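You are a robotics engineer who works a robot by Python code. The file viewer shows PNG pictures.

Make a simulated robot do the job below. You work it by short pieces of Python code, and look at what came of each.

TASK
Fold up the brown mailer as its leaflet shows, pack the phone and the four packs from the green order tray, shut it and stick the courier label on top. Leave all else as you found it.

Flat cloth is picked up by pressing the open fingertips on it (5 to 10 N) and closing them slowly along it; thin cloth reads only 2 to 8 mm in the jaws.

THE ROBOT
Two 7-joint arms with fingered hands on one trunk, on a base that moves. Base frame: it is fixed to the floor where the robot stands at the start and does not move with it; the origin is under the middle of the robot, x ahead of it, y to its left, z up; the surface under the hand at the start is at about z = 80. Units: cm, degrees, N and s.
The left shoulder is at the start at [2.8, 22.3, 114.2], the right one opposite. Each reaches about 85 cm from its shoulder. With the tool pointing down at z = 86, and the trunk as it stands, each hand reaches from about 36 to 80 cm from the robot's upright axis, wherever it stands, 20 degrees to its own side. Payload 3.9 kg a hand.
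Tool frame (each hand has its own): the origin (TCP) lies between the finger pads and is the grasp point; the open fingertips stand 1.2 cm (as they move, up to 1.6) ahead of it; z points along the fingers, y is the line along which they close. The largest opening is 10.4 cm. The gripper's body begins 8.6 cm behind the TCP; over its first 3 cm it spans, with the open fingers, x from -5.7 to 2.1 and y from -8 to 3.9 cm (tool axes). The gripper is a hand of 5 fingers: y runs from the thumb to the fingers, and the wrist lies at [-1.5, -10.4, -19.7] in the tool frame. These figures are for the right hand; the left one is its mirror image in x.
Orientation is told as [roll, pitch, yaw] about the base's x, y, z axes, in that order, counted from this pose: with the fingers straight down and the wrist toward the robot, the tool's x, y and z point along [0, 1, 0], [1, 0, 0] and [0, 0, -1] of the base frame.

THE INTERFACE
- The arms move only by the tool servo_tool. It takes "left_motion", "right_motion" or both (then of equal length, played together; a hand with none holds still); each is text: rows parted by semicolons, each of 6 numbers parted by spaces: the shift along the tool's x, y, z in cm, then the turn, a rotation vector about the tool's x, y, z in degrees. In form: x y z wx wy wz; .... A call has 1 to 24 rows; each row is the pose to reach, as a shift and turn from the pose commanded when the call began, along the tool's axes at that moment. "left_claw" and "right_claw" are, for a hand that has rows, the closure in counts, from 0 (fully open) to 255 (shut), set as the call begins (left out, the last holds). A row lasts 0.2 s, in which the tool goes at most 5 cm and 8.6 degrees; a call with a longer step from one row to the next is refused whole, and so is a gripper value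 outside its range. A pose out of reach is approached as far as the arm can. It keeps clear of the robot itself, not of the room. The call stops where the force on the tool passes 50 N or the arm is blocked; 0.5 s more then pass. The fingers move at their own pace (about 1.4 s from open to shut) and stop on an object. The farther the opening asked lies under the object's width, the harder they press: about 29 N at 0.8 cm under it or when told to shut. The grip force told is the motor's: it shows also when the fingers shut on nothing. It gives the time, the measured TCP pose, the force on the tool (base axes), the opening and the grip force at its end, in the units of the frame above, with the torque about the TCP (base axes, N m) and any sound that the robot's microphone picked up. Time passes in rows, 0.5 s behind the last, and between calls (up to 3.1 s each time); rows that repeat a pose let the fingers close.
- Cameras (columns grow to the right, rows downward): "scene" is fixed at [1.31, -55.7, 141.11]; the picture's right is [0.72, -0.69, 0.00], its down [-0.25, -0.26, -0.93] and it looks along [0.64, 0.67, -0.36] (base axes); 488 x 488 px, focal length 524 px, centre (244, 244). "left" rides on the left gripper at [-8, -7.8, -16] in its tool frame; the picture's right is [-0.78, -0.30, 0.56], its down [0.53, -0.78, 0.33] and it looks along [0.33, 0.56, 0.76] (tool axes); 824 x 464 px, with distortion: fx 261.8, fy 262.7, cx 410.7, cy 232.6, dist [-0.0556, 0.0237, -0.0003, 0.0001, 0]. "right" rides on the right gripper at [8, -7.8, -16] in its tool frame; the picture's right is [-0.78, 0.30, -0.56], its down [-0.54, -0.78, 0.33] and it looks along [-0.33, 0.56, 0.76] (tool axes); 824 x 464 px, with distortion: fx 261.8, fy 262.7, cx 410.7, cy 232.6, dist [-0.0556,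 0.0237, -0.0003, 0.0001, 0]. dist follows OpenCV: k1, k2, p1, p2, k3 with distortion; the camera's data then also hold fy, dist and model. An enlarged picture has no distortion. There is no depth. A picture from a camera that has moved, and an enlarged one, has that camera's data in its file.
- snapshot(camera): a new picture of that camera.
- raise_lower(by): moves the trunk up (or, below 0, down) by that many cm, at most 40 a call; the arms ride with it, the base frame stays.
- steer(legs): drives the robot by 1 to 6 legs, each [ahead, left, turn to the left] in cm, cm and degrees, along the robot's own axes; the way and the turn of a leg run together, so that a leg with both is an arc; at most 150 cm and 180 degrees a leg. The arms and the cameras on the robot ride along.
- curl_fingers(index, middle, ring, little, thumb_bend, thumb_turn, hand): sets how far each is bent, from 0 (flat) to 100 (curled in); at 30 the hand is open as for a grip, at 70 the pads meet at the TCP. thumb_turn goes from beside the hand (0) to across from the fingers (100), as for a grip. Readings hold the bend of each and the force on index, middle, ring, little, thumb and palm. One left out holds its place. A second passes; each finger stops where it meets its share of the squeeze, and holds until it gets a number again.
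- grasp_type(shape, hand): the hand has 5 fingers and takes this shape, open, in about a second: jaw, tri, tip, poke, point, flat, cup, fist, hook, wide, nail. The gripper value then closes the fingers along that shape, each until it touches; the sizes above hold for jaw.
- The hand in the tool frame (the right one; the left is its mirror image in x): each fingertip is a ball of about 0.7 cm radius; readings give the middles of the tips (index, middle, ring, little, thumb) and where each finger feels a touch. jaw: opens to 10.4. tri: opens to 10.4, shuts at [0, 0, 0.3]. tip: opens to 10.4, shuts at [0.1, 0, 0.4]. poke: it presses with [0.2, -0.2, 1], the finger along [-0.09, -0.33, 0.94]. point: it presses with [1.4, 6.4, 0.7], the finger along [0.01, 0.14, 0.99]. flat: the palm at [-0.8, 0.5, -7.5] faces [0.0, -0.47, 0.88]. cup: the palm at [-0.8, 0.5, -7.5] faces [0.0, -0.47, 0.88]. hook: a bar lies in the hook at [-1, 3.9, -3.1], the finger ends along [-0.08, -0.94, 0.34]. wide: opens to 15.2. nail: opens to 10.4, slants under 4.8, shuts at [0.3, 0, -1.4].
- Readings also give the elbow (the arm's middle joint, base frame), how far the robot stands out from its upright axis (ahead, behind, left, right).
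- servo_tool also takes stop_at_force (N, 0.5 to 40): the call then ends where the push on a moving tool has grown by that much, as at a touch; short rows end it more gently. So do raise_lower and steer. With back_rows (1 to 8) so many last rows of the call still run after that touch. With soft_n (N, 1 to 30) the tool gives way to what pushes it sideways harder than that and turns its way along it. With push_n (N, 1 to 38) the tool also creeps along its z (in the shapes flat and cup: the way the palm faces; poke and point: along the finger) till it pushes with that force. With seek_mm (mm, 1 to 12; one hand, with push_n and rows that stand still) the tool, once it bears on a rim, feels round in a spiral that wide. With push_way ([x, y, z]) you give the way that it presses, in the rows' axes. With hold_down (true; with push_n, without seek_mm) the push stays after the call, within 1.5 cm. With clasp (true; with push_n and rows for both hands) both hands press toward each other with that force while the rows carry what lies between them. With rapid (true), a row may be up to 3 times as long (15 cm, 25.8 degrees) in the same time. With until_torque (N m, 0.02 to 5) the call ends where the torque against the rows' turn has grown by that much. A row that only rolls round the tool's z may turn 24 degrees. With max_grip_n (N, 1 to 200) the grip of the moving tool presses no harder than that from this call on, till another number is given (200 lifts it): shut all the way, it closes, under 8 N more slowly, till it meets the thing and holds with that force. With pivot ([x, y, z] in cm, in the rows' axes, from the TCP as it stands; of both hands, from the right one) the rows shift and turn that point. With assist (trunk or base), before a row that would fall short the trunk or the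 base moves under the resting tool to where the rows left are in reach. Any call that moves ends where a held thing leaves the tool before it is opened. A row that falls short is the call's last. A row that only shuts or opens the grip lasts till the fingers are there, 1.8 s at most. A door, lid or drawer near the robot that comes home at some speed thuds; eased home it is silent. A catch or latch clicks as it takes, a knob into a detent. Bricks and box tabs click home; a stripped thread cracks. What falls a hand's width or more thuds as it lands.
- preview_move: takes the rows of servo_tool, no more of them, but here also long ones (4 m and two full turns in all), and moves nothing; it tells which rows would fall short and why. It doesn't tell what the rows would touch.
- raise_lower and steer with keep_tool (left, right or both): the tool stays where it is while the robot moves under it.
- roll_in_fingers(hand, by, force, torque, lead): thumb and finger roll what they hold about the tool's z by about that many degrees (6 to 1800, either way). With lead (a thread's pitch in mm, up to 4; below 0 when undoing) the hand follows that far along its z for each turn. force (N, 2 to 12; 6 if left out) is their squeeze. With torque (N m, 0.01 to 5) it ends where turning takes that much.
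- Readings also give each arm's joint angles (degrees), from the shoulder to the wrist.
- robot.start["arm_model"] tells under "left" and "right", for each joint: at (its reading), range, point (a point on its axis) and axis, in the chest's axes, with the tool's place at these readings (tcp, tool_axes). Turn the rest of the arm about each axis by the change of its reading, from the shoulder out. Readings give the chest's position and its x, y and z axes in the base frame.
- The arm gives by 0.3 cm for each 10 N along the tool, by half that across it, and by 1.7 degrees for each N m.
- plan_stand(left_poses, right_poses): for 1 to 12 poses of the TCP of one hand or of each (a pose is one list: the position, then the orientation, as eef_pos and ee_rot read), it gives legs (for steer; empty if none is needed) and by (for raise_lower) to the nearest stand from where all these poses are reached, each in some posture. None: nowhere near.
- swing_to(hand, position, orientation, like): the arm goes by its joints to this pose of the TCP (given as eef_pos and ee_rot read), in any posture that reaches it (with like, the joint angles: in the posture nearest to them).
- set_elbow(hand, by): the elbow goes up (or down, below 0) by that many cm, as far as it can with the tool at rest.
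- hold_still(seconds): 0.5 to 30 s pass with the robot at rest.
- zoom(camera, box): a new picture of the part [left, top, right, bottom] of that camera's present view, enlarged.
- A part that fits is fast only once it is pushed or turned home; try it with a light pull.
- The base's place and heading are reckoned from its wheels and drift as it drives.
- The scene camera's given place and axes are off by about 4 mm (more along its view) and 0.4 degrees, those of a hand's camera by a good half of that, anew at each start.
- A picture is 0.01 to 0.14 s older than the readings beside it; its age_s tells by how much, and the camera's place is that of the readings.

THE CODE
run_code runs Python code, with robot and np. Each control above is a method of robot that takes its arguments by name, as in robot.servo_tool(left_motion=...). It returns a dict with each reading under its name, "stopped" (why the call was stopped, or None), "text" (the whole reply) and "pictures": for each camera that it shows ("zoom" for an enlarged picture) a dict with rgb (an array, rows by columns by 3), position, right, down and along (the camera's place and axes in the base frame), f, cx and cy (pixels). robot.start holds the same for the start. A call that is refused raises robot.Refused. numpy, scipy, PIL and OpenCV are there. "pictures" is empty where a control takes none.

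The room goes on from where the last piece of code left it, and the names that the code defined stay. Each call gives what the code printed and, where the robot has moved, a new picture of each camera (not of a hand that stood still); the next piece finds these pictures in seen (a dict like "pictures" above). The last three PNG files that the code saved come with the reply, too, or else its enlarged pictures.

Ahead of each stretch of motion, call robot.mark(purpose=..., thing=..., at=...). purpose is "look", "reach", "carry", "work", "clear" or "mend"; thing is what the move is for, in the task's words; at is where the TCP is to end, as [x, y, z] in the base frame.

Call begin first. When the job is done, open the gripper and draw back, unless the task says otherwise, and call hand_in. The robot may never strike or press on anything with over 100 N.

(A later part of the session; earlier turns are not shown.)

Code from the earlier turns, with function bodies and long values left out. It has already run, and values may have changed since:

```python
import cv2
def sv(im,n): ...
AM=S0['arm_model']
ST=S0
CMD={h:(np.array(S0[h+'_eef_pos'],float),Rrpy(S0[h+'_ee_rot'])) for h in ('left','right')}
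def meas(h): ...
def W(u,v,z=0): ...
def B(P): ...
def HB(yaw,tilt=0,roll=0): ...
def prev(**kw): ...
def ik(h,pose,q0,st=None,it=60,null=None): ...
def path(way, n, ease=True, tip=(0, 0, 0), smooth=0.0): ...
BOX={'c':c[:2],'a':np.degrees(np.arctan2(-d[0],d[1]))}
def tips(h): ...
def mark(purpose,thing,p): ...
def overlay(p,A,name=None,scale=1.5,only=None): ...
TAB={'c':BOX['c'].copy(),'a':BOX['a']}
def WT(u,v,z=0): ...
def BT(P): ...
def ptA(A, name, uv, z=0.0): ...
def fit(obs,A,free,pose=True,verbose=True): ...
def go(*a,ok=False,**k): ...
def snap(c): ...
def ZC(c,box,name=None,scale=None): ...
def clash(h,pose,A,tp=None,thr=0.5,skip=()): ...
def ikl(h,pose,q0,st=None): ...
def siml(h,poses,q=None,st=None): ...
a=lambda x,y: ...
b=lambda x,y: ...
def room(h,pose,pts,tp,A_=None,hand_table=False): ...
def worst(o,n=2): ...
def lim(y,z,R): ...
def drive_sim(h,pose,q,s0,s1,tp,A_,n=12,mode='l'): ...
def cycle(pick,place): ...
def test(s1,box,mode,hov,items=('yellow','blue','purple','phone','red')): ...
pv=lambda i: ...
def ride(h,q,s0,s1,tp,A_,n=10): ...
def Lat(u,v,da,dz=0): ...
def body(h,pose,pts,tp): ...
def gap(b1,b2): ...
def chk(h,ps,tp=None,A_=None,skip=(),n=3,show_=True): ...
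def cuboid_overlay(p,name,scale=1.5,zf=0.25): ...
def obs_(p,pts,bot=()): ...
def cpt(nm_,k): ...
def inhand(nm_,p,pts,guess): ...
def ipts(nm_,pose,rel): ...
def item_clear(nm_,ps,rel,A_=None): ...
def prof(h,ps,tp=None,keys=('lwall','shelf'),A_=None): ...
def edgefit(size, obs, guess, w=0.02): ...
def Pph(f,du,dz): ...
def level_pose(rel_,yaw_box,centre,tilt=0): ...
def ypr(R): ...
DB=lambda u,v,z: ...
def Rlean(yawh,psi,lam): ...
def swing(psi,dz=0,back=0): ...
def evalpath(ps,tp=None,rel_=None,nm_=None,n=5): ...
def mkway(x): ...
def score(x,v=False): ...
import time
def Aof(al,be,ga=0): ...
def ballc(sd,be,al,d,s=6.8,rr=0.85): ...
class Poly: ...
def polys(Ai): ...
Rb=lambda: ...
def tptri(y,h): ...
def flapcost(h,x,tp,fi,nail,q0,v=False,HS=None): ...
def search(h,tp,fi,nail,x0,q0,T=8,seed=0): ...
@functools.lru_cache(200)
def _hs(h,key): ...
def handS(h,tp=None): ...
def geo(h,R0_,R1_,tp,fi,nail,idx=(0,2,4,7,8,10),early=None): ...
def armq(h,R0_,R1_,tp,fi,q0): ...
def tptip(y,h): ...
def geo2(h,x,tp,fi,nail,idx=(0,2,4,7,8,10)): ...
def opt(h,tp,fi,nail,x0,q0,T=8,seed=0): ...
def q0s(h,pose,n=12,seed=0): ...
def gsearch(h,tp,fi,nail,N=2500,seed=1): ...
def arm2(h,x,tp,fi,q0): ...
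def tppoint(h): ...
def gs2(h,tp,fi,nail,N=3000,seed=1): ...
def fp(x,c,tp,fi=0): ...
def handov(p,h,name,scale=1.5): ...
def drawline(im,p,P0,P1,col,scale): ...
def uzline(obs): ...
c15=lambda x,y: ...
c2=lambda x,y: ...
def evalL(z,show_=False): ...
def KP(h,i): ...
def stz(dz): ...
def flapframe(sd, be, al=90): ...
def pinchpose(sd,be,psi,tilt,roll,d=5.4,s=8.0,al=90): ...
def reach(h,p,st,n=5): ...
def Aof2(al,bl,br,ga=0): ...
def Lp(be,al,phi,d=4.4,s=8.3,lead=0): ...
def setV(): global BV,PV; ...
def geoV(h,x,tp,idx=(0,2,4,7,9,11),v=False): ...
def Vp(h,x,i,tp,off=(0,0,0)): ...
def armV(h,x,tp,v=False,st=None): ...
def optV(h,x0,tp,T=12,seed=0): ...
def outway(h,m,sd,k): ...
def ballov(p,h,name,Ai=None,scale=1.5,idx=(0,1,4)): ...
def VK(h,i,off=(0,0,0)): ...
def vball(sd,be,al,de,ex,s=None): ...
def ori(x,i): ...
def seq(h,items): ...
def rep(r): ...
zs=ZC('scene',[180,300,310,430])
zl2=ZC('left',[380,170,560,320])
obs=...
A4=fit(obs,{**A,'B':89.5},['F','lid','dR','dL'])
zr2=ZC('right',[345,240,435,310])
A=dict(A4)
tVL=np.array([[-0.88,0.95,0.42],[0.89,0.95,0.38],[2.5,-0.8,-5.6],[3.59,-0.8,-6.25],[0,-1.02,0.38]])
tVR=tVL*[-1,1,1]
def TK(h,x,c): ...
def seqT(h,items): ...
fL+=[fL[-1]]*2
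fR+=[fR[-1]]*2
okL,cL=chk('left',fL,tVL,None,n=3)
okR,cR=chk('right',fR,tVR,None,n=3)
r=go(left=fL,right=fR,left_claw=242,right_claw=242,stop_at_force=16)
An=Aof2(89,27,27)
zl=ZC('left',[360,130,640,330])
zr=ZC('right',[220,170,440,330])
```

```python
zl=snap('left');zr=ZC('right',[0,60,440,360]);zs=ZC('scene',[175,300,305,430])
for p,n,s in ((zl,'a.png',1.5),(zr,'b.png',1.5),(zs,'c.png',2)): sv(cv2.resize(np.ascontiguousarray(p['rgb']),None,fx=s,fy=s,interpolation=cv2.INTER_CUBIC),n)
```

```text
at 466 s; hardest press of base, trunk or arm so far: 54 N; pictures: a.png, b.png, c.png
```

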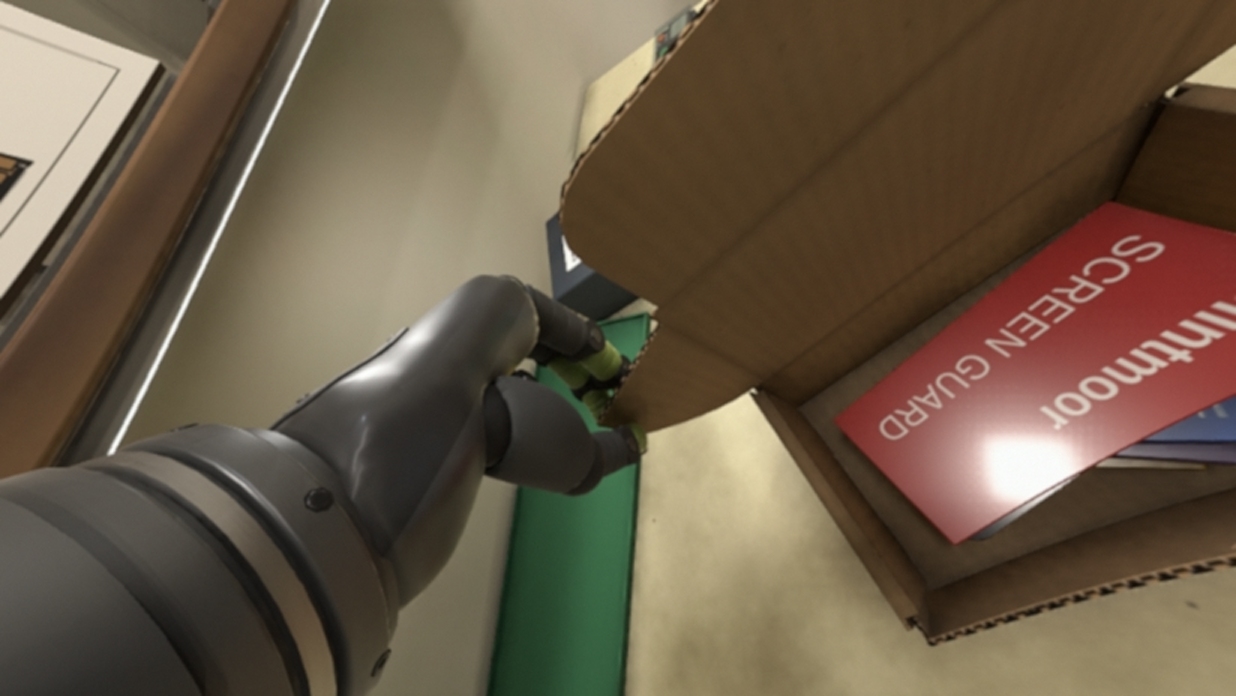

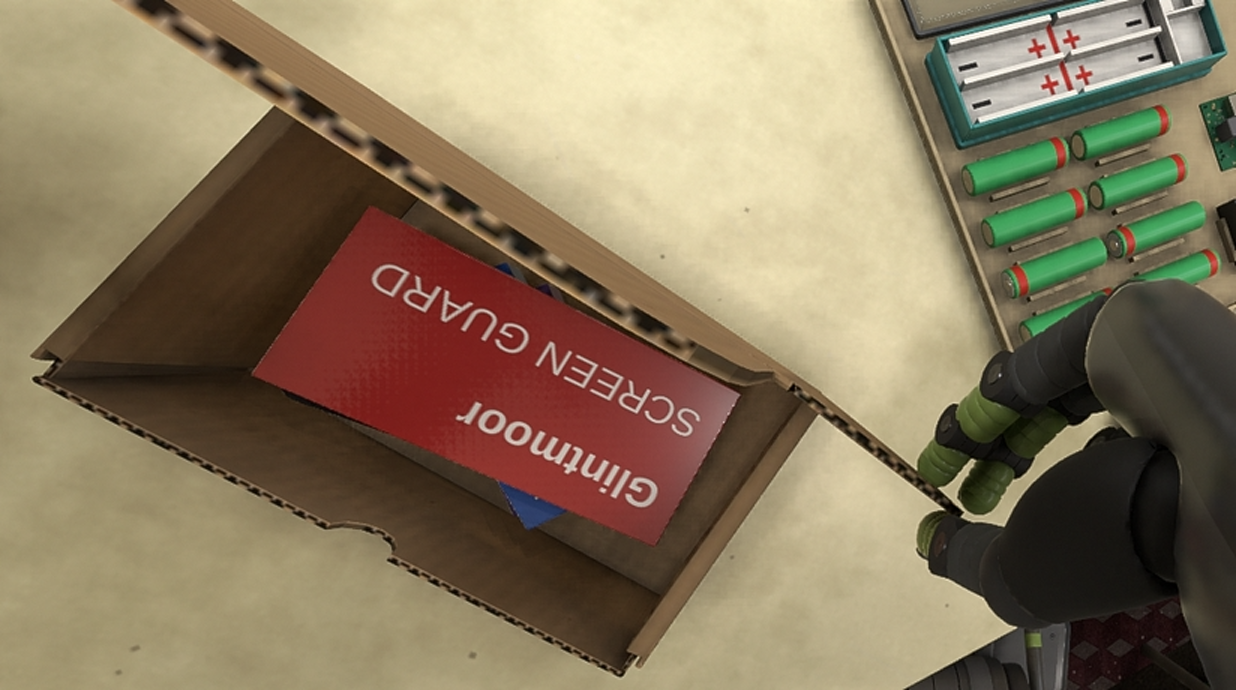

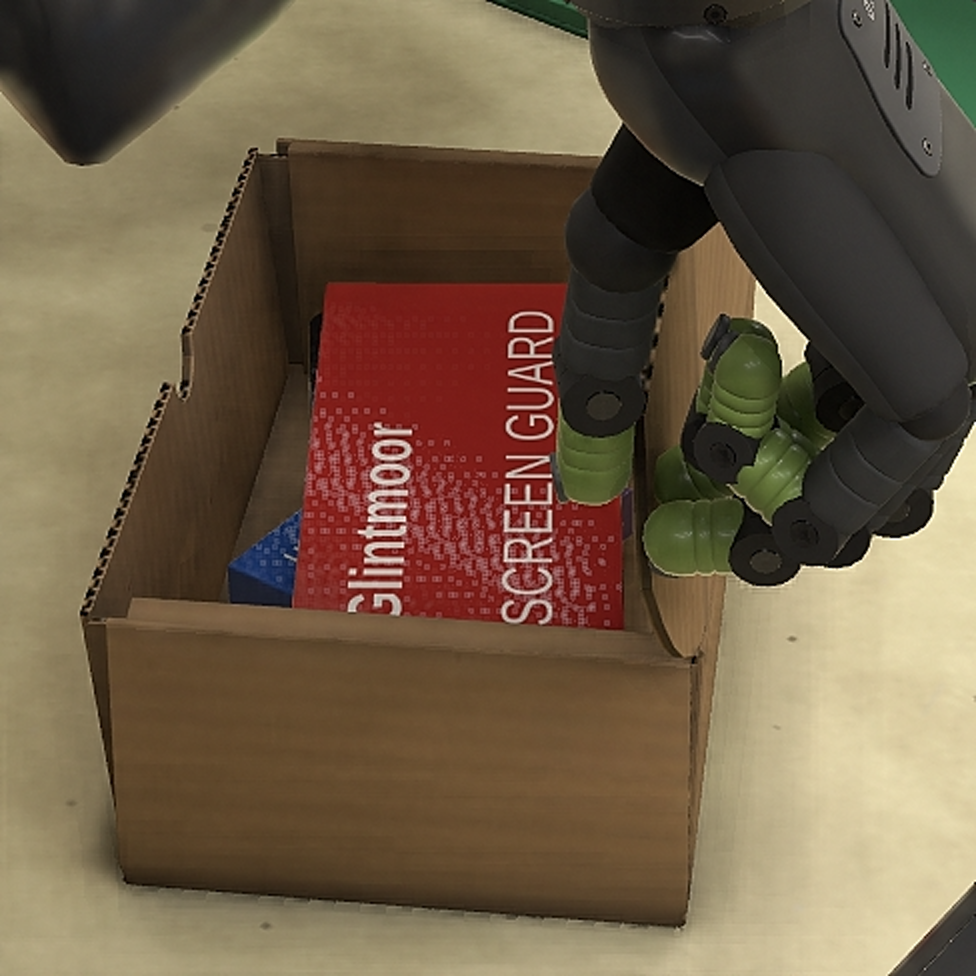

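```python
obs=[(zl,'F',(-13.45,10.5),a(930,639)),(zl,'SL',(6.55,17.95),a(751,392)),(zl,'SL',(-6.55,17.95),a(909,626)),
(zl,'dL',(23,15.85),a(604,421)),(zl,'dL',(25.15,9.72),a(659,327)),(zl,'lid',(25.9,9.72),a(652,318)),
(zr,'F',(-13.45,-10.5),a(623,672)),(zr,'F',(-13.45,10.5),a(36,378)),(zr,'F',(-13.45,1.07),a(329,524)),(zr,'F',(-13.45,-1.07),a(390,557)),(zr,'SR',(-6.55,-17.95),a(638,663)),(zr,'SL',(-6.55,17.95),a(34,356)),
(zr,'dR',(25.15,-9.72),a(797,395)),(zr,'lid',(25.9,-9.72),a(790,392)),(zr,'dR',(23,-15.85),a(955,516)),
(zs,'SR',(-6.55,-10.8),b(125,878)),(zs,'SR',(6.55,-10.8),b(683,921)),(zs,'SR',(-6.55,-17.95),b(106,620)),(zs,'SR',(6.55,-17.95),b(692,663)),(zs,'F',(-13.45,10.5),b(256,151)),(zs,'F',(-13.45,-10.5),b(87,616))]
A=fit(obs,{**A,'B':89.5},['F','lid','dR','dL']);BOXs=dict(BOX)
print(B(tips('left'))[[0,1,4]].round(2),B(tips('right'))[[0,1,4]].round(2))
tGL=np.array([[-0.88,0.8,0.42],[0.89,0.8,0.38],[2.5,-0.6,-6.4],[3.6,-0.7,-6.9],[0,-0.85,0.3]]);tGR=tGL*[-1,1,1]
def setbox2(u,v,turn): BOX['c']=WT(u,v,0)[:2];BOX['a']=TAB['a']+turn
def Gp(sd,be,tilt,roll,lag=0,d=4.8,s=8.0,al=89):
    P=ptA(Aof2(al,be,be),'dL' if sd>0 else 'dR',(13.55+s,sd*(9.72+d)),-0.07);R=HB(sd*(be-lag),tilt,roll)
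    return (W(*P)-R@np.array([0,0,0.35]),R)
def reach2(h,p,st,q0=None):
    rg=np.array(AM[h]['range']);q=np.array(ST[h+'_joint angles'] if q0 is None else q0,float)
    q,e,pts=ik(h,p,q,st,it=30)
    if e>0.15: return 'x%.0f'%e
    q,e,pts=ikl(h,p,q,st);mg=np.minimum(q-rg[:,0],rg[:,1]-q)
    o=room(h,p,pts,tGL if h=='left' else tGR);w=np.array(st['chest axes'])@(pts[5]-np.array(st['chest position']));o['chest']=max(w[0]-23,abs(w[1])-24)
    return 'j%d:%d %s'%(mg.argmin()+1,mg.min(),worst(o,1))
for dz in (0,13):
    st=stz(dz);print('== trunk +',dz)
    BOX.update(BOXs)
    print(' now R',[(t,ro,reach2('right',Gp(-1,4,t,ro),st)) for t in (0,-12) for ro in (5,15)])
    print(' now L',[(ro,reach2('left',Gp(1,4,0,ro),st)) for ro in (5,-5,-15)])
    for (u,v,turn,be) in [(12,-14,-30,45),(14,-14,-20,50),(16,-13,-20,55),(14,-14,-10,55),(18,-13,-10,60)]:
        setbox2(u,v,turn);print((u,v,turn,be),'R',[(t,ro,reach2('right',Gp(-1,be,t,ro,5),st)) for t,ro in ((0,15),(-12,5),(-12,15))],'L',[(ro,reach2('left',Gp(1,be,0,ro,-5),st)) for ro in (5,-5,-15)])
BOX.update(BOXs)
```

```text
box at [ 6.8  -8.44] turn -56.3 {'F': np.float64(83.8), 'lid': np.float64(3.6), 'dR': np.float64(5.4), 'dL': np.float64(2.5)} res [0.27 0.15 0.23 0.32 0.26 0.1  0.02 0.29 0.13 0.21 0.03 0.27 0.21 0.06
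 0.11 0.23 0.12 0.16 0.22 0.29 0.24]
[[ 6.53 14.21 15.17]
 [ 6.74 16.   15.34]
 [ 4.57 15.19 15.33]] [[  6.52 -14.89  14.76]
 [  6.53 -16.61  14.67]
 [  4.81 -15.97  15.75]]
== trunk + 0
 now R [(0, 5, 'j2:3 chest -4.1'), (0, 15, 'j2:7 chest -6.9'), (-12, 5, 'j2:9 chest -2.2'), (-12, 15, 'j2:14 chest -4.0')]
 now L [(5, 'j6:32 lwall/elbow 3.3'), (-5, 'j6:31 lwall/elbow 3.8'), (-15, 'j6:29 shelf/wrist 2.4')]
(12, -14, -30, 45) R [(0, 15, 'j2:6 chest 4.3'), (-12, 5, 'j2:6 chest 8.9'), (-12, 15, 'j2:12 chest 6.7')] L [(5, 'j6:2 lwall/elbow 7.1'), (-5, 'j6:9 lwall/elbow 4.8'), (-15, 'j6:19 lwall/elbow 2.3')]
(14, -14, -20, 50) R [(0, 15, 'j2:4 chest 7.8'), (-12, 5, 'j2:2 btray2/middle 10.0'), (-12, 15, 'j2:10 btray2/middle 9.8')] L [(5, 'j6:2 shelf/cam 7.1'), (-5, 'j6:1 lwall/elbow 5.6'), (-15, 'j6:9 lwall/elbow 3.3')]
(16, -13, -20, 55) R [(0, 15, 'x1'), (-12, 5, 'x2'), (-12, 15, 'j2:3 btray2/middle 10.2')] L [(5, 'j6:2 shelf/cam 4.4'), (-5, 'j6:1 lwall/elbow 6.1'), (-15, 'j6:7 lwall/elbow 4.0')]
(14, -14, -10, 55) R [(0, 15, 'j2:4 chest 9.4'), (-12, 5, 'j2:0 shelf/cam 9.1'), (-12, 15, 'j2:8 btray2/middle 9.9')] L [(5, 'j6:4 shelf/cam 6.1'), (-5, 'j6:2 lwall/elbow 5.3'), (-15, 'j6:0 lwall/elbow 3.6')]
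(18, -13, -10, 60) R [(0, 15, 'x3'), (-12, 5, 'x4'), (-12, 15, 'x1')] L [(5, 'j6:3 shelf/cam 1.3'), (-5, 'j6:2 shelf/cam 3.8'), (-15, 'j6:1 lwall/elbow 5.0')]
== trunk + 13
 now R [(0, 5, 'j2:1 chest 3.9'), (0, 15, 'j2:3 chest 2.1'), (-12, 5, 'j2:7 chest 7.3'), (-12, 15, 'j2:10 chest 5.3')]
 now L [(5, 'j4:48 lwall/elbow 1.7'), (-5, 'j6:53 lwall/elbow 2.3'), (-15, 'j6:48 shelf/wrist 2.4')]
(12, -14, -30, 45) R [(0, 15, 'j2:3 btray2/middle 10.3'), (-12, 5, 'j2:4 btray2/middle 10.3'), (-12, 15, 'j2:10 btray2/middle 10.2')] L [(5, 'j6:18 lwall/elbow 5.9'), (-5, 'j6:28 lwall/elbow 3.2'), (-15, 'j4:32 lwall/elbow 0.7')]
(14, -14, -20, 50) R [(0, 15, 'j2:1 btray2/middle 10.0'), (-12, 5, 'j2:0 btray2/middle 10.0'), (-12, 15, 'j2:7 btray2/middle 9.8')] L [(5, 'j6:10 lwall/elbow 7.1'), (-5, 'j6:18 lwall/elbow 4.3'), (-15, 'j6:28 lwall/elbow 1.7')]
(16, -13, -20, 55) R [(0, 15, 'x1'), (-12, 5, 'x2'), (-12, 15, 'j2:1 btray2/middle 10.2')] L [(5, 'j6:9 shelf/cam 4.4'), (-5, 'j6:16 lwall/elbow 5.2'), (-15, 'j6:26 lwall/elbow 2.6')]
(14, -14, -10, 55) R [(0, 15, 'j2:1 btray2/middle 10.0'), (-12, 5, 'x0'), (-12, 15, 'j2:6 btray2/middle 9.9')] L [(5, 'j6:2 shelf/cam 6.1'), (-5, 'j6:7 lwall/elbow 5.1'), (-15, 'j6:15 lwall/elbow 2.6')]
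(18, -13, -10, 60) R [(0, 15, 'x2'), (-12, 5, 'x4'), (-12, 15, 'x2')] L [(5, 'j6:2 shelf/cam 1.3'), (-5, 'j6:7 shelf/cam 3.8'), (-15, 'j6:14 lwall/elbow 4.4')]
at 466 s; hardest press of base, trunk or arm so far: 54 N; pictures: none, as the robot has not moved
```

```python
def armc(h,p,q,tp,st=None):
    st=st or ST;rg=np.array(AM[h]['range']);q,e,pts=ik(h,p,q,st,it=25)
    mg=np.minimum(q-rg[:,0],rg[:,1]-q).min();o=room(h,p,pts,tp);w=np.array(st['chest axes'])@(pts[5]-np.array(st['chest position']));o['chest']=max(w[0]-21,abs(w[1])-24)
    return 5*e+0.01*max(0,8-mg)**2+sum(max(0,3-d)**2 for d in o.values()),q,'e%.1f m%d %s'%(e,mg,worst(o,1))
def ballpose(x,c,t): R=HB(*x);return (W(*c)-R@t,R)
def endcost(z,be=48,v=False):
    setbox2(*z[:3]);c=0;qL=np.array(ST['left_joint angles'],float);qR=np.array(ST['right_joint angles'],float)
    L=[Gp(1,be,0,z[3],-2),ballpose((15,-14,-10),(3.2,10.4,15.3),tGL[0]),ballpose((11,-18,-12),(-1.3,10.4,10.8),tGL[0]),ballpose((0,-20,0),(-6.2,0,20),np.array([0,-5.95,.25])),ballpose((0,0,0),(-6.7,0,8.9),np.array([0,-5.95,.25]))]
    Rr=[Gp(-1,be,-10,z[4],-2),ballpose((-19,-34,6),(3.2,-10.4,15.3),tGR[0]),ballpose((-19,-38,4),(-1.3,-10.4,10.8),tGR[0])]
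    for h,K,q,tp in(('left',L,qL,tGL),('right',Rr,qR,tGR)):
        for p in K:
            ci,q,s=armc(h,p,q,tp);c+=ci
            if v: print('  ',h,q.round().astype(int),s)
    cs=BT(W(6.8,-11.1,0));c+=max(0,-27.8-cs[1])**2+max(0,BT(W(6.8,11.1,0))[0]-28)**2
    return c+0.002*((z[0]-6.8)**2+(z[1]+8.4)**2)
z=np.array([12,-14,-26,-12,16.]);best=endcost(z);rng=np.random.default_rng(1);t_=time.time();n=0
while time.time()-t_<35:
    y=z+rng.normal(size=5)*[1.5,1.5,4,4,4]*(rng.random(5)<.6);y[3]=np.clip(y[3],-15,5);y[4]=np.clip(y[4],0,22);c=endcost(y);n+=1
    if c<best: best,z=c,y
print(z.round(1),best,n);endcost(z,v=True);zE=z.copy();BOX.update(BOXs)
```

```text
[ 11.8 -15.3 -46.6 -15.   22. ] 0.3144442783314041 468
   left [102  76 -61 108  72 -87  63] e0.0 m28 lwall/elbow 4.1
   left [105  67 -60  89  92 -96  20] e0.0 m18 shelf/wrist 3.8
   left [ 99  74 -61  94  98 -94  14] e0.0 m21 shelf/wrist 4.6
   left [ 111   59  -59  105   95 -109   27] e0.0 m5 shelf/palm 11.4
   left [ 93  79 -59 127  84 -75  29] e0.0 m16 lwall/elbow 2.9
   right [ 146  -16 -100   82  -74   96  -14] e0.0 m6 chest 3.6
   right [131  -7 -90  72 -69  91 -62] e0.0 m16 btray2/middleM 11.3
   right [127  -7 -91  79 -68  86 -55] e0.0 m15 btray/middleP 9.3
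at 466 s; hardest press of base, trunk or arm so far: 54 N; pictures: none, as the robot has not moved
```

```python
BOX.update(BOXs);S0_=np.r_[BT(np.r_[BOX['c'],0])[:2],BOX['a']-TAB['a']];print(S0_)
def twist(t,zE=(12,-15,-42),be1=50):
    e=0.5*t+0.5*(3*t*t-2*t**3);z=S0_+(np.array(zE)-S0_)*min(1,e*1.15);be=2+(be1-2)*e;setbox2(*z)
    out=Gp(1,be,0,-10-3*e,-2*min(1,3*t),al=88.5),Gp(-1,be,-10,15+5*e,-2*min(1,3*t),al=88.5),be,z
    return out
N_=18;TW=[twist(k/N_) for k in range(N_+1)]
BOX.update(BOXs)
gL=path([CMD['left'],TW[0][0]],5);gR=path([CMD['right'],TW[0][1]],5)
print(B(gL[-1][0]),B(gR[-1][0]))
chk('left',gL,tptri(1.1,'left'),{**A,'dL':2,'dR':2,'lid':2},n=5);chk('right',gR,tptri(1.1,'right'),{**A,'dL':2,'dR':2,'lid':2},n=5)
chk('left',gL+[x[0] for x in TW[1:]],tGL,None,n=4);chk('right',gR+[x[1] for x in TW[1:]],tGR,None,n=4)
print(prev(left=gL+[x[0] for x in TW[1:]],right=gR+[x[1] for x in TW[1:]])[:400])
oL_=siml('left',gL+[x[0] for x in TW[1:]]);oR_=siml('right',gR+[x[1] for x in TW[1:]])
for k in (0,9,18):
    setbox2(*TW[k][3]);Ak=Aof2(88.5,TW[k][2],TW[k][2])
    print(k,gap(body('left',TW[k][0],oL_[4+k][2],tGL),body('right',TW[k][1],oR_[4+k][2],tGR)),'|',clash('left',TW[k][0],Ak,tGL,thr=1.0),'|',clash('right',TW[k][1],Ak,tGR,thr=1.0),oR_[4+k][0].round())
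BOX.update(BOXs)
```

```text
[  6.80342951  -8.44218954 -56.26399119]
[ 6.20289494 14.58025877 15.63911714] [  6.26264246 -14.61079612  15.62737236]
  chk left l [101  76 -58  86 106 -85 -11] e0.0 sw 67 el [ 47  32 100] dL/index -0.2 dL/thumb 0.2 tuck/palm 2.9 shelf/wrist 3.2 lid/index 3.2
  chk left m [101  76 -58  86 106 -85 -11] e0.0 sw 67 el [ 47  32 100] dL/index -0.2 dL/thumb 0.2 tuck/palm 2.9 shelf/wrist 3.2 lid/index 3.2
  chk right l [144  -9 -91  98 -80  89 -38] e0.0 sw -126 el [ 35 -37 121] dR/index -0.3 dR/thumb 0.1 lid/index 3.2 tuck/indexM 5.1 SR/index 7.6
  chk right m [144  -9 -91  98 -80  89 -38] e0.0 sw -126 el [ 35 -37 121] dR/index -0.3 dR/thumb 0.1 lid/index 3.2 tuck/indexM 5.1 SR/index 7.6
  chk left l [104  76 -62 111  69 -92  69] e0.0 sw 72 el [ 46  32 101] lwall/elbow 2.8 shelf/wrist 3.2 shelf/palm 5.0 printer/index 12.7
  chk left m [104  76 -62 111  69 -92  69] e0.0 sw 72 el [ 46  32 101] lwall/elbow 2.8 shelf/wrist 3.2 shelf/palm 5.0 printer/index 12.7
  chk right l [140 -16 -96  79 -80 101 -18] e0.0 sw -125 el [ 38 -34 118] btray2/index 11.0 btray/middle 11.8 bin/upper 12.2 btray/middleM 13.1
  chk right m [ 144  -16 -100   79  -76   97  -19] e0.0 sw -131 el [ 36 -33 119] btray2/index 11.0 btray/middle 11.8 bin/upper 12.2 btray/middleM 13.1
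every row is in reach
left fingertips at the last pose, as now bent (base frame): [[75.2, 7.0, 95.4], [74.8, 8.7, 94.9], [72.4, 11.1, 100.4], [72.0, 12.2, 100.8], [73.0, 7.4, 95.2]]
right fingertips at the last pose, as now bent (base frame): [[59.6, -13.9, 95.3], [57.9, -13.8, 94.7], [54.3, -13.5, 100.0], [53.1, -13.4, 100.2], [58.6, -11.8, 95.5]]
0 ('upper', 'wrist', 15.4) | dL/indexM 0.6 dL/index 0.0 dL/middle 0.0 dL/thumbM 0.9 dL/thumb -0.1 | dR/indexM 0.8 dR/index -0.0 dR/middle -0.0 dR/thumbM 0.6 dR/thumb -0.2 [144.  -9. -91.  98. -80.  89. -38.]
9 ('cam', 'cam', 11.0) | dL/indexM 0.6 dL/index 0.1 dL/middle -0.0 dL/thumbM 0.9 dL/thumb -0.1 | dR/indexM 0.8 dR/index 0.0 dR/middle -0.0 dR/thumbM 0.6 dR/thumb -0.2 [144. -11. -95.  90. -79.  93. -29.]
18 ('cam', 'cam', 6.9) | dL/indexM 0.6 dL/index 0.1 dL/middle -0.0 dL/thumbM 0.9 dL/thumb -0.1 | dR/indexM 0.8 dR/index 0.0 dR/middle -0.0 dR/thumbM 0.6 dR/thumb -0.2 [140. -16. -96.  79. -80. 101. -18.]
at 466 s; hardest press of base, trunk or arm so far: 54 N; pictures: scene
```

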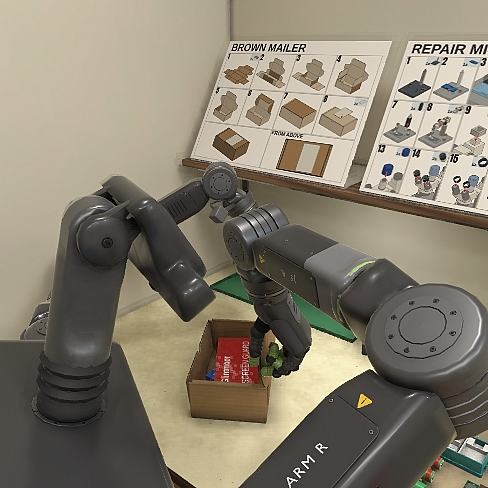

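```python
mark('mend','dust flaps of the mailer lid',gL[-1][0])
r=go(left=gL,right=gR,left_claw=226,right_claw=226,ok=True)
print(B(tips('left'))[[0,1,4]].round(2),B(tips('right'))[[0,1,4]].round(2),r['stopped'])
if not r['stopped']:
    r=go(left=[CMD['left']]*3,right=[CMD['right']]*3,left_claw=255,right_claw=255,max_grip_n=22,ok=True);rep(r)
An={**A,'dL':2,'dR':2,'lid':2}
zl=ZC('left',[360,130,640,330]);zr=ZC('right',[220,170,440,330])
ballov(zl,'left','a.png',An);ballov(zr,'right','b.png',An);overlay(ZC('scene',[170,280,340,450]),An,'c.png',2)
```

```text
[left off [ 0.11 -0.03  0.02] 0.1 deg]
  [right off [ 0.05 -0.06  0.08] 0.2 deg]
t 467.2 stopped=None
 L box[ 6.3  14.64 15.66] rot[-9.9, -0.1, -49.0] F[0.2, -0.5, 0.7] T[0.0, -0.01, 0.0] open 1.24 grip 0.0 ff[0.1, 0.0, 0.0, 0.0, 0.0, 0.1]
    q[100  75 -57  86 105 -86 -10] elbow[46.66, 32.29, 100.26]
 R box[  6.34 -14.6   15.71] rot[15.3, 9.8, -50.3] F[-0.3, 0.5, 0.0] T[-0.02, -0.01, 0.01] open 1.28 grip 0.0 ff[0.0, 0.1, 0.0, 0.0, 0.0, 0.0]
    q[144  -9 -90  98 -80  89 -38] elbow[35.14, -37.4, 120.6]
 extra {"left joints allow a turn about the tool's z of": [60.0, -160.0], "right joints allow a turn about the tool's z of": [30.0, -120.0], 'hardest press of base, trunk or arm so far': '54 N', 'stops so far': 1}
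[[ 7.62 13.73 15.42]
 [ 7.61 15.55 15.08]
 [ 4.94 14.46 15.4 ]] [[  7.57 -13.74  15.26]
 [  7.49 -15.27  14.85]
 [  4.86 -14.56  15.63]] None
  [left off [-0.08 -0.1   0.03] 0.3 deg]
  [right off [ 0.08 -0.04  0.08] 0.3 deg]
t 468.9 stopped=None
 L box[ 6.23 14.45 15.67] rot[-9.8, -0.1, -49.2] F[-1.6, -0.7, -0.5] T[0.03, 0.01, -0.06] open 0.02 grip 22.1 ff[9.9, 11.4, 0.0, 0.0, 21.6, 0.0]
    q[100  75 -57  87 105 -86 -10] elbow[46.8, 32.31, 100.1]
 R box[  6.34 -14.57  15.71] rot[15.2, 9.9, -50.3] F[1.3, 0.1, -0.8] T[-0.04, -0.07, -0.01] open 0.01 grip 22.0 ff[11.9, 9.7, 0.0, 0.1, 20.7, 0.1]
    q[144  -9 -90  98 -80  89 -38] elbow[35.14, -37.4, 120.6]
 extra {'left_mean force': [0.26, -0.18, 0.35], 'left_touch': [[-0.78, 0.17, 0.27], [1.17, 0.22, 0.45], None, None, [0.01, -0.11, 0.31]], 'right_mean force': [-0.25, -0.52, 0.01], 'right_touch': [[0.94, 0.17, 0.4], [-1.14, 0.15, 0.38], None, None, [-0.03, -0.21, 0.13]], "left joints allow a turn about the tool's z of": [60.0, -160.0], "right joints allow a turn about the tool's z of": [30.0, -120.0], 'hardest press of base, trunk or arm so far': '54 N', 'stops so far': 1}
[[-0.73, 0.65, 0.42], [1.19, 0.53, 0.38], [2.33, -0.81, -6.14], [3.6, -0.71, -6.72], [0.07, -0.58, 0.21]] [[1.01, 0.56, 0.42], [-1.13, 0.63, 0.38], [-2.45, -0.6, -6.28], [-3.61, -0.77, -6.85], [-0.04, -0.62, 0.2]]
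[[ 6.91 13.68 15.38]
 [ 5.65 14.47 15.45]] [[  6.86 -13.48  15.48]
 [  5.7  -14.56  15.62]] [[-0.78, 0.17, 0.27], [1.17, 0.22, 0.45], None, None, [0.01, -0.11, 0.31]] [[0.94, 0.17, 0.4], [-1.14, 0.15, 0.38], None, None, [-0.03, -0.21, 0.13]]
mean F box [0.3  0.09 0.35] [ 0.25 -0.52  0.01]
at 469 s; hardest press of base, trunk or arm so far: 54 N; pictures: scene, right, left, a.png, b.png, c.png
```

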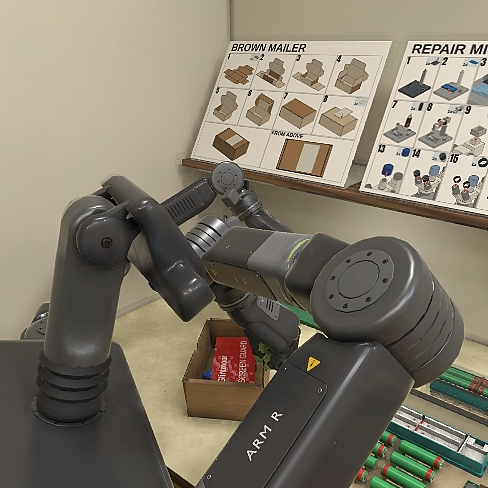

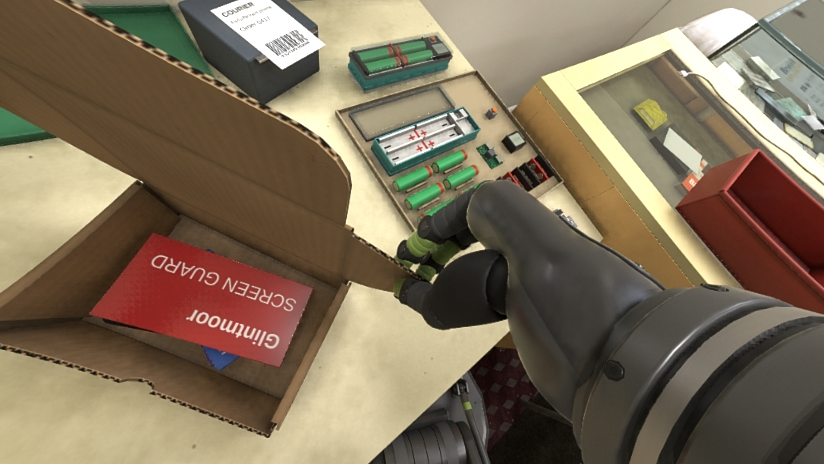

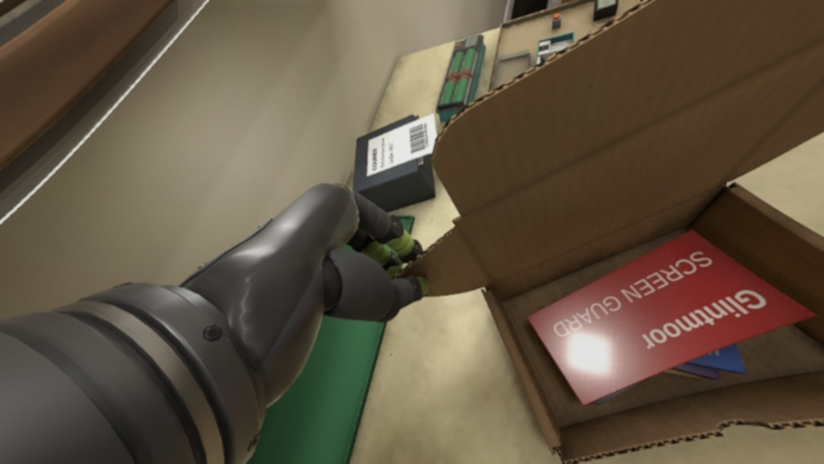

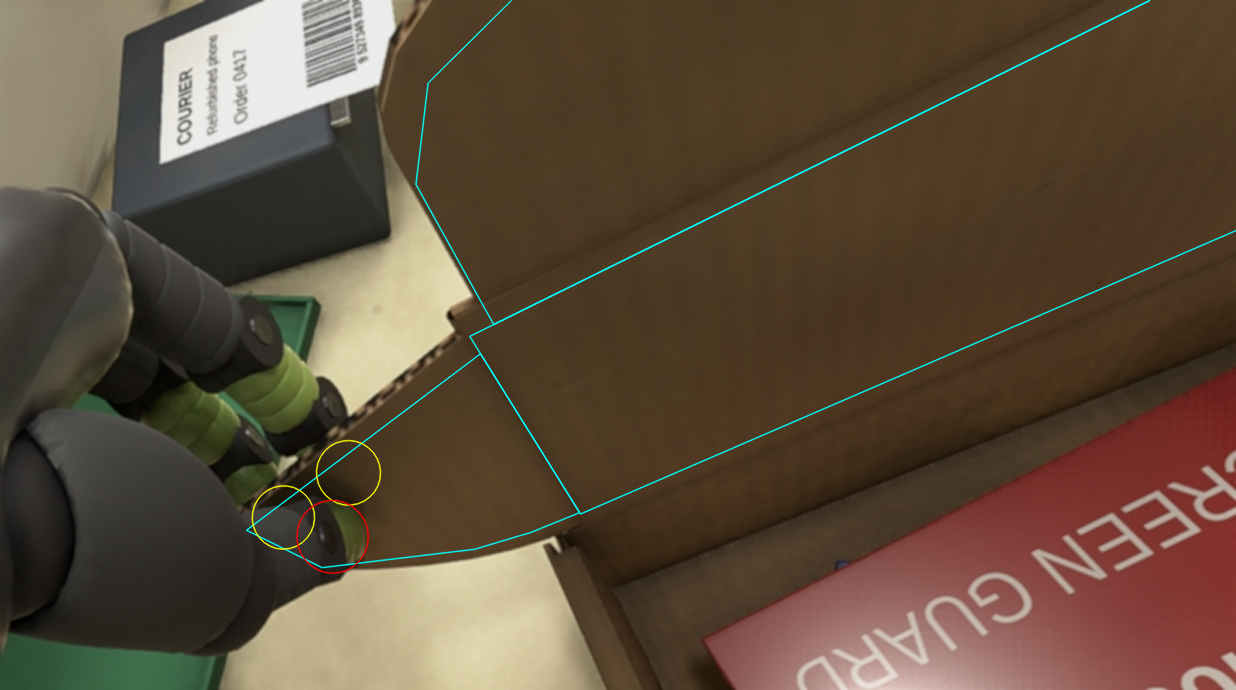

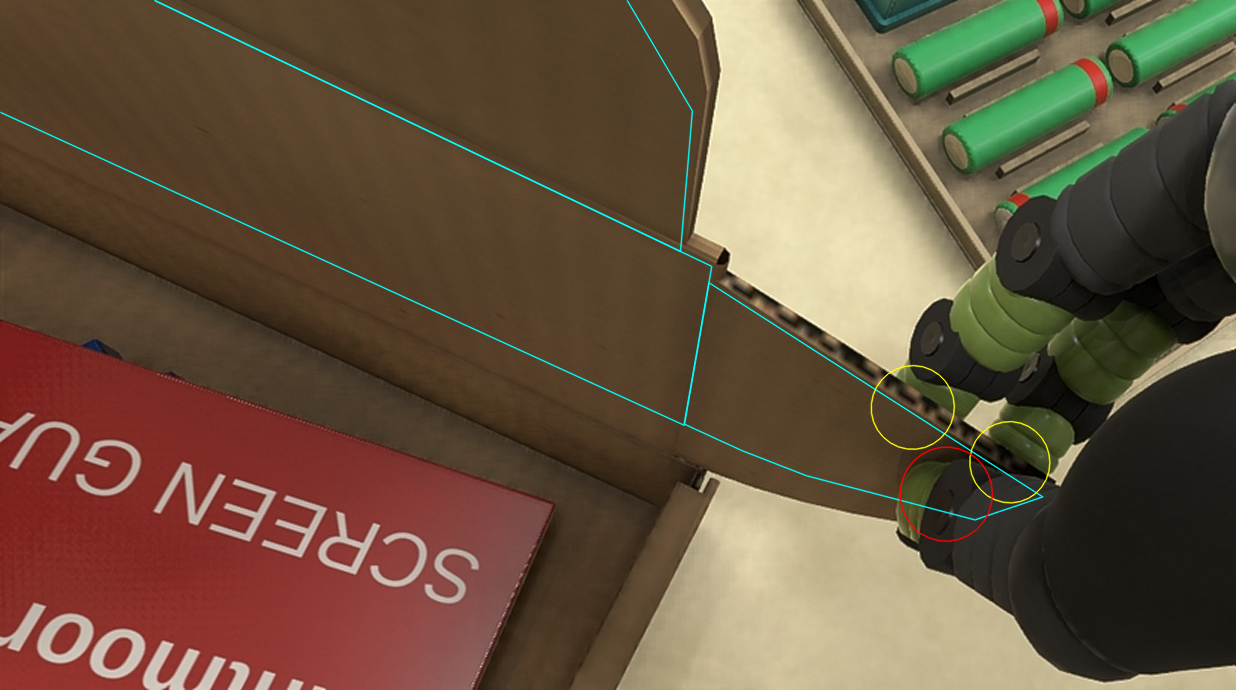

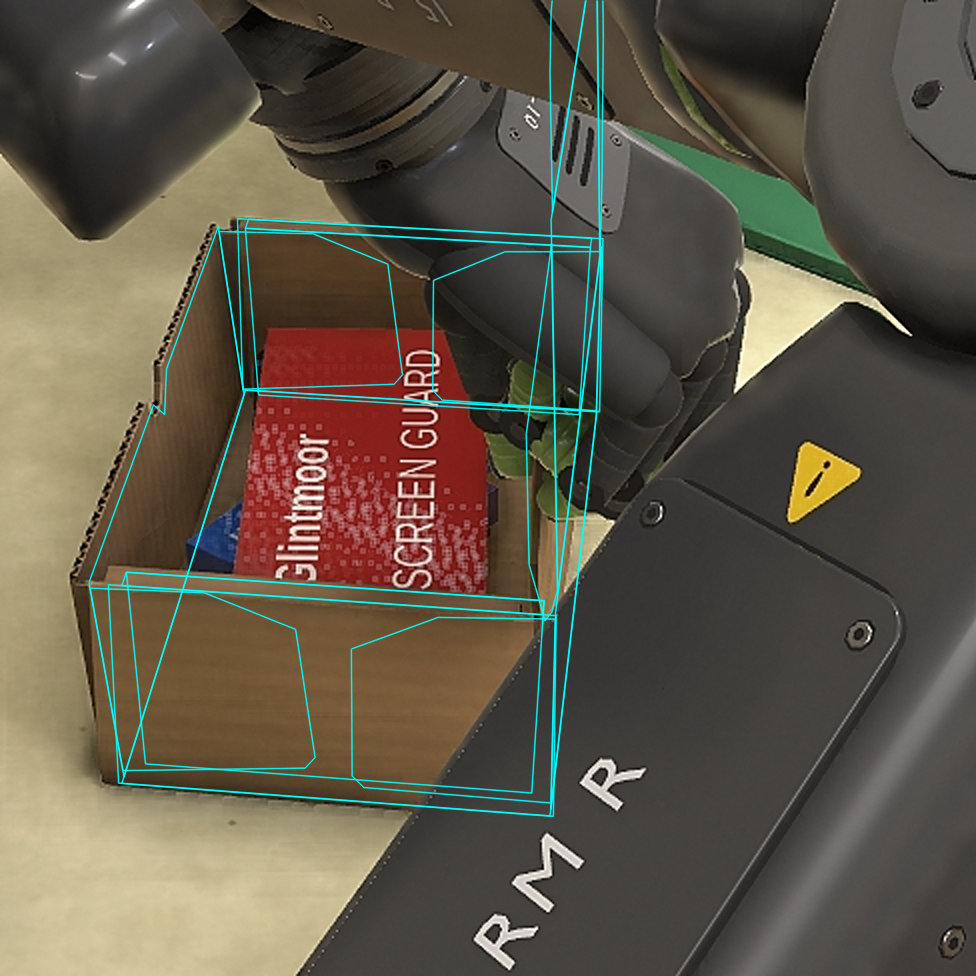

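```python
fL=[x[0] for x in TW[1:]];fR=[x[1] for x in TW[1:]];fL+=[fL[-1]]*2;fR+=[fR[-1]]*2
mark('work','dust flaps of the mailer lid',fL[-1][0])
r=go(left=fL,right=fR,stop_at_force=22)
setbox2(*TW[-1][3]);rep(r);An=Aof2(90,50,50)
zl=snap('left');zr=snap('right');zs=ZC('scene',[200,260,390,450])
overlay(zl,An,'a.png',1.5);overlay(zr,An,'b.png',1.5);overlay(zs,An,'c.png',2)
```

```text
[left off [0.03 0.28 0.22] 0.5 deg]
  [right off [-0.01 -0.1   0.03] 0.5 deg]
t 474.0 stopped=None
 L box[ 7.49 14.04 15.76] rot[-12.6, -0.3, 15.4] F[1.5, 5.0, 5.3] T[0.16, 0.05, -0.01] open 0.02 grip 22.3 ff[10.3, 14.3, 0.0, 0.0, 23.3, 0.0]
    q[106  76 -64 110  69 -92  70] elbow[46.21, 32.53, 101.38]
 R box[ 14.15 -11.33  15.56] rot[20.0, 9.0, -85.3] F[-1.2, -2.7, 2.1] T[0.01, 0.09, 0.06] open 0.08 grip 21.6 ff[11.5, 11.3, 0.1, 0.1, 21.3, 0.0]
    q[140 -15 -96  79 -80 101 -18] elbow[37.15, -34.03, 118.13]
 extra {'left_mean force': [1.39, 5.24, 4.07], 'left_touch': [[-0.82, 0.29, 0.28], [0.73, 0.36, 0.27], None, None, [0.01, -0.02, 0.37]], 'right_mean force': [-1.99, -2.88, 2.02], 'right_touch': [[0.69, 0.08, 0.25], [-1.02, 0.27, 0.27], None, None, [-0.14, -0.13, 0.3]], "left joints allow a turn about the tool's z of": [150.0, -130.0], "right joints allow a turn about the tool's z of": [0.0, -140.0], 'hardest press of base, trunk or arm so far': '54 N', 'stops so far': 1}
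[[-0.73, 0.65, 0.42], [0.81, 0.85, 0.44], [2.46, -0.39, -6.62], [3.72, -0.58, -7.14], [0.05, -0.34, 0.31]] [[0.74, 0.47, 0.37], [-0.98, 0.68, 0.37], [-2.55, -0.36, -6.52], [-3.71, -0.61, -7.1], [-0.13, -0.53, 0.24]]
[[ 3.5  13.18 15.51]
 [ 2.28 12.88 15.44]] [[  3.59 -12.86  15.39]
 [  2.27 -12.67  15.38]] [[-0.82, 0.29, 0.28], [0.73, 0.36, 0.27], None, None, [0.01, -0.02, 0.37]] [[0.69, 0.08, 0.25], [-1.02, 0.27, 0.27], None, None, [-0.14, -0.13, 0.3]]
mean F box [-2.02  5.03  4.07] [ 0.13 -3.5   2.02]
at 474 s; hardest press of base, trunk or arm so far: 54 N; pictures: scene, right, left, a.png, b.png, c.png
```

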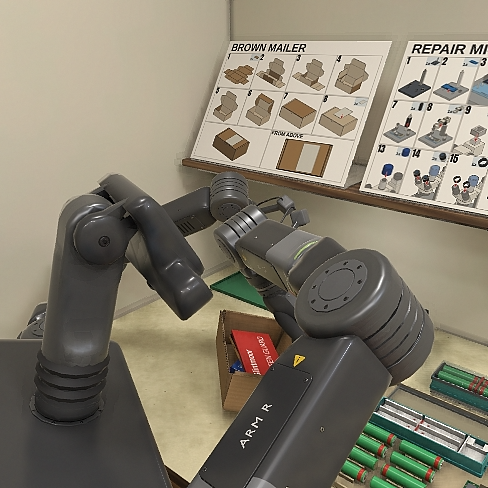

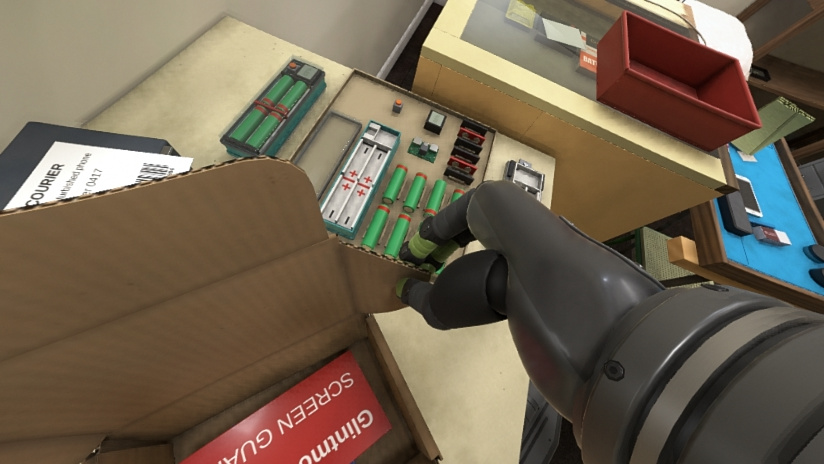

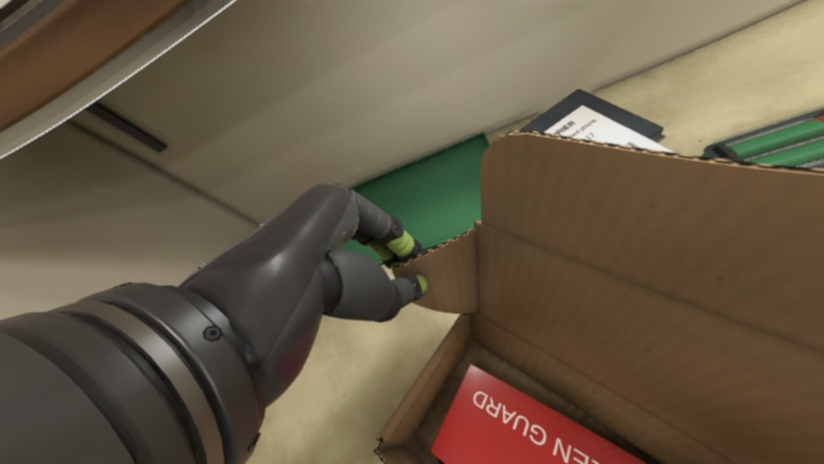

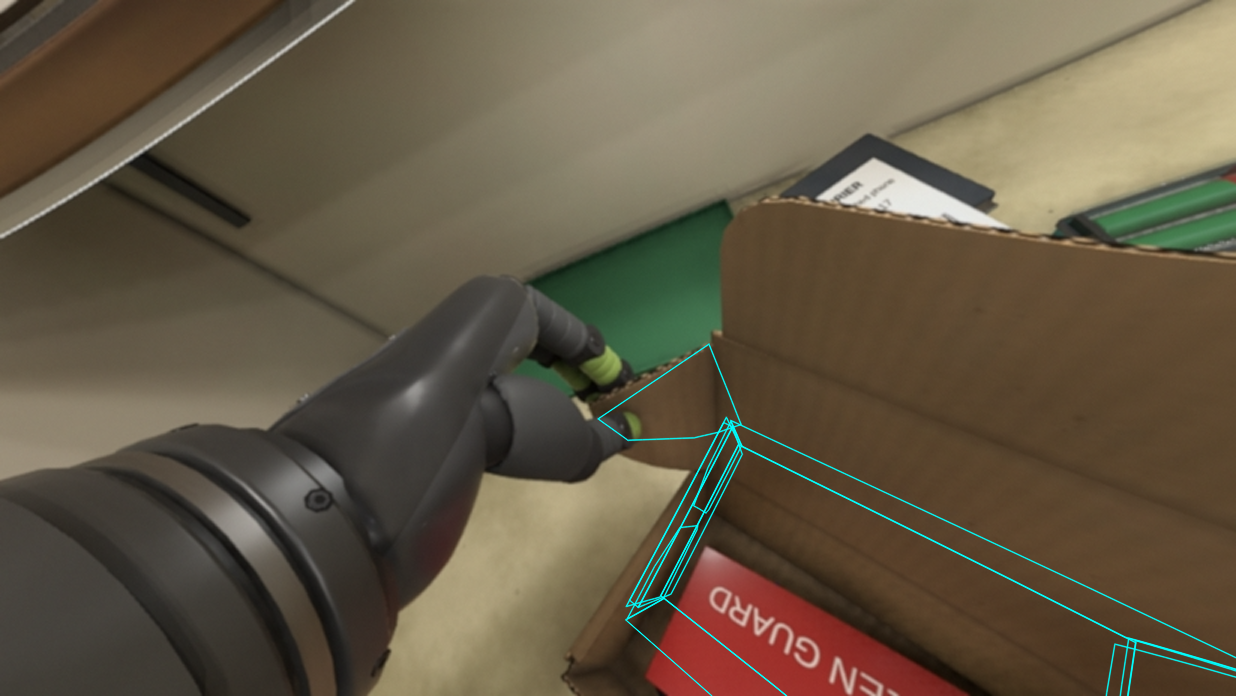

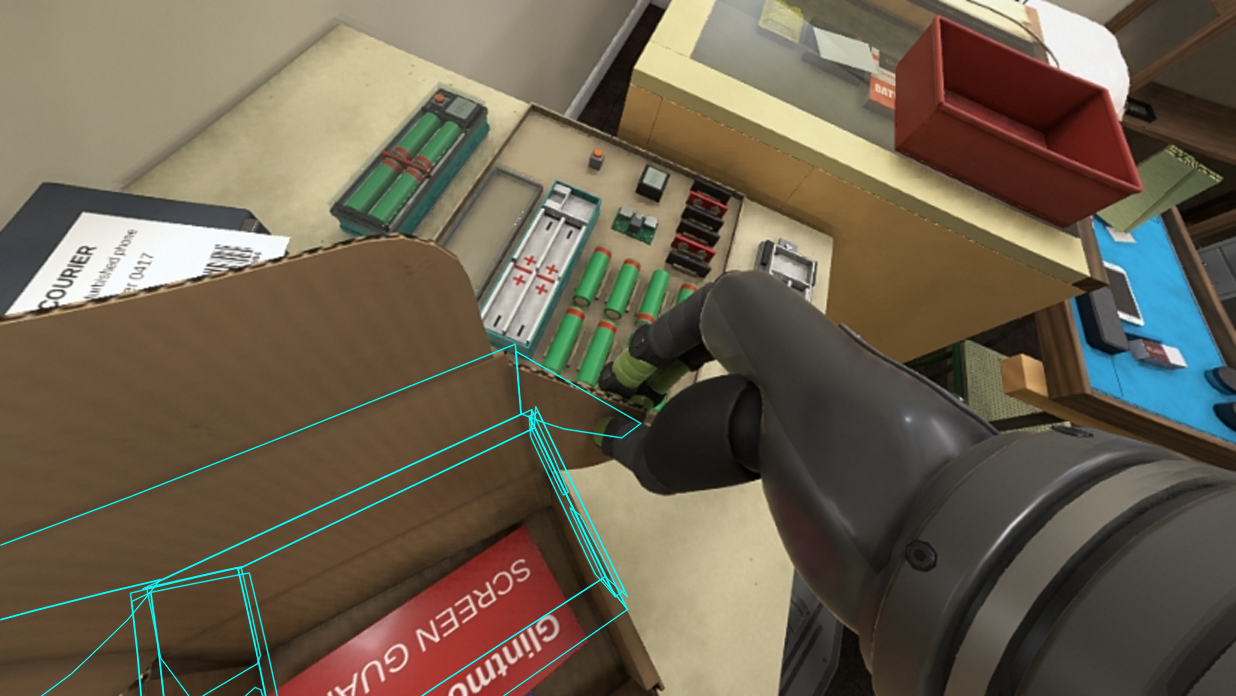

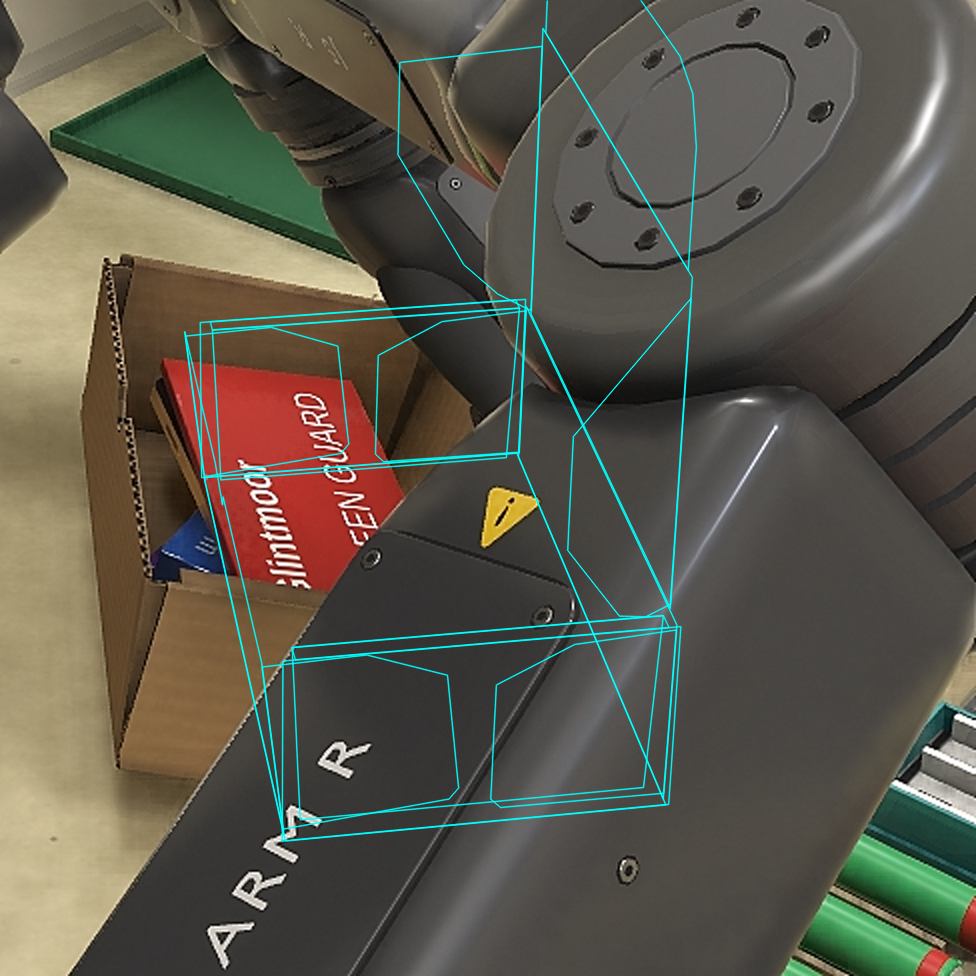

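```python
zl=ZC('left',[340,110,824,464]);zr=ZC('right',[0,130,480,464]);zs=ZC('scene',[210,300,330,420])
for p,n,s in ((zl,'a.png',1.5),(zr,'b.png',1.5),(zs,'c.png',2)): sv(cv2.resize(np.ascontiguousarray(p['rgb']),None,fx=s,fy=s,interpolation=cv2.INTER_CUBIC),n)
```

```text
at 474 s; hardest press of base, trunk or arm so far: 54 N; pictures: a.png, b.png, c.png
```

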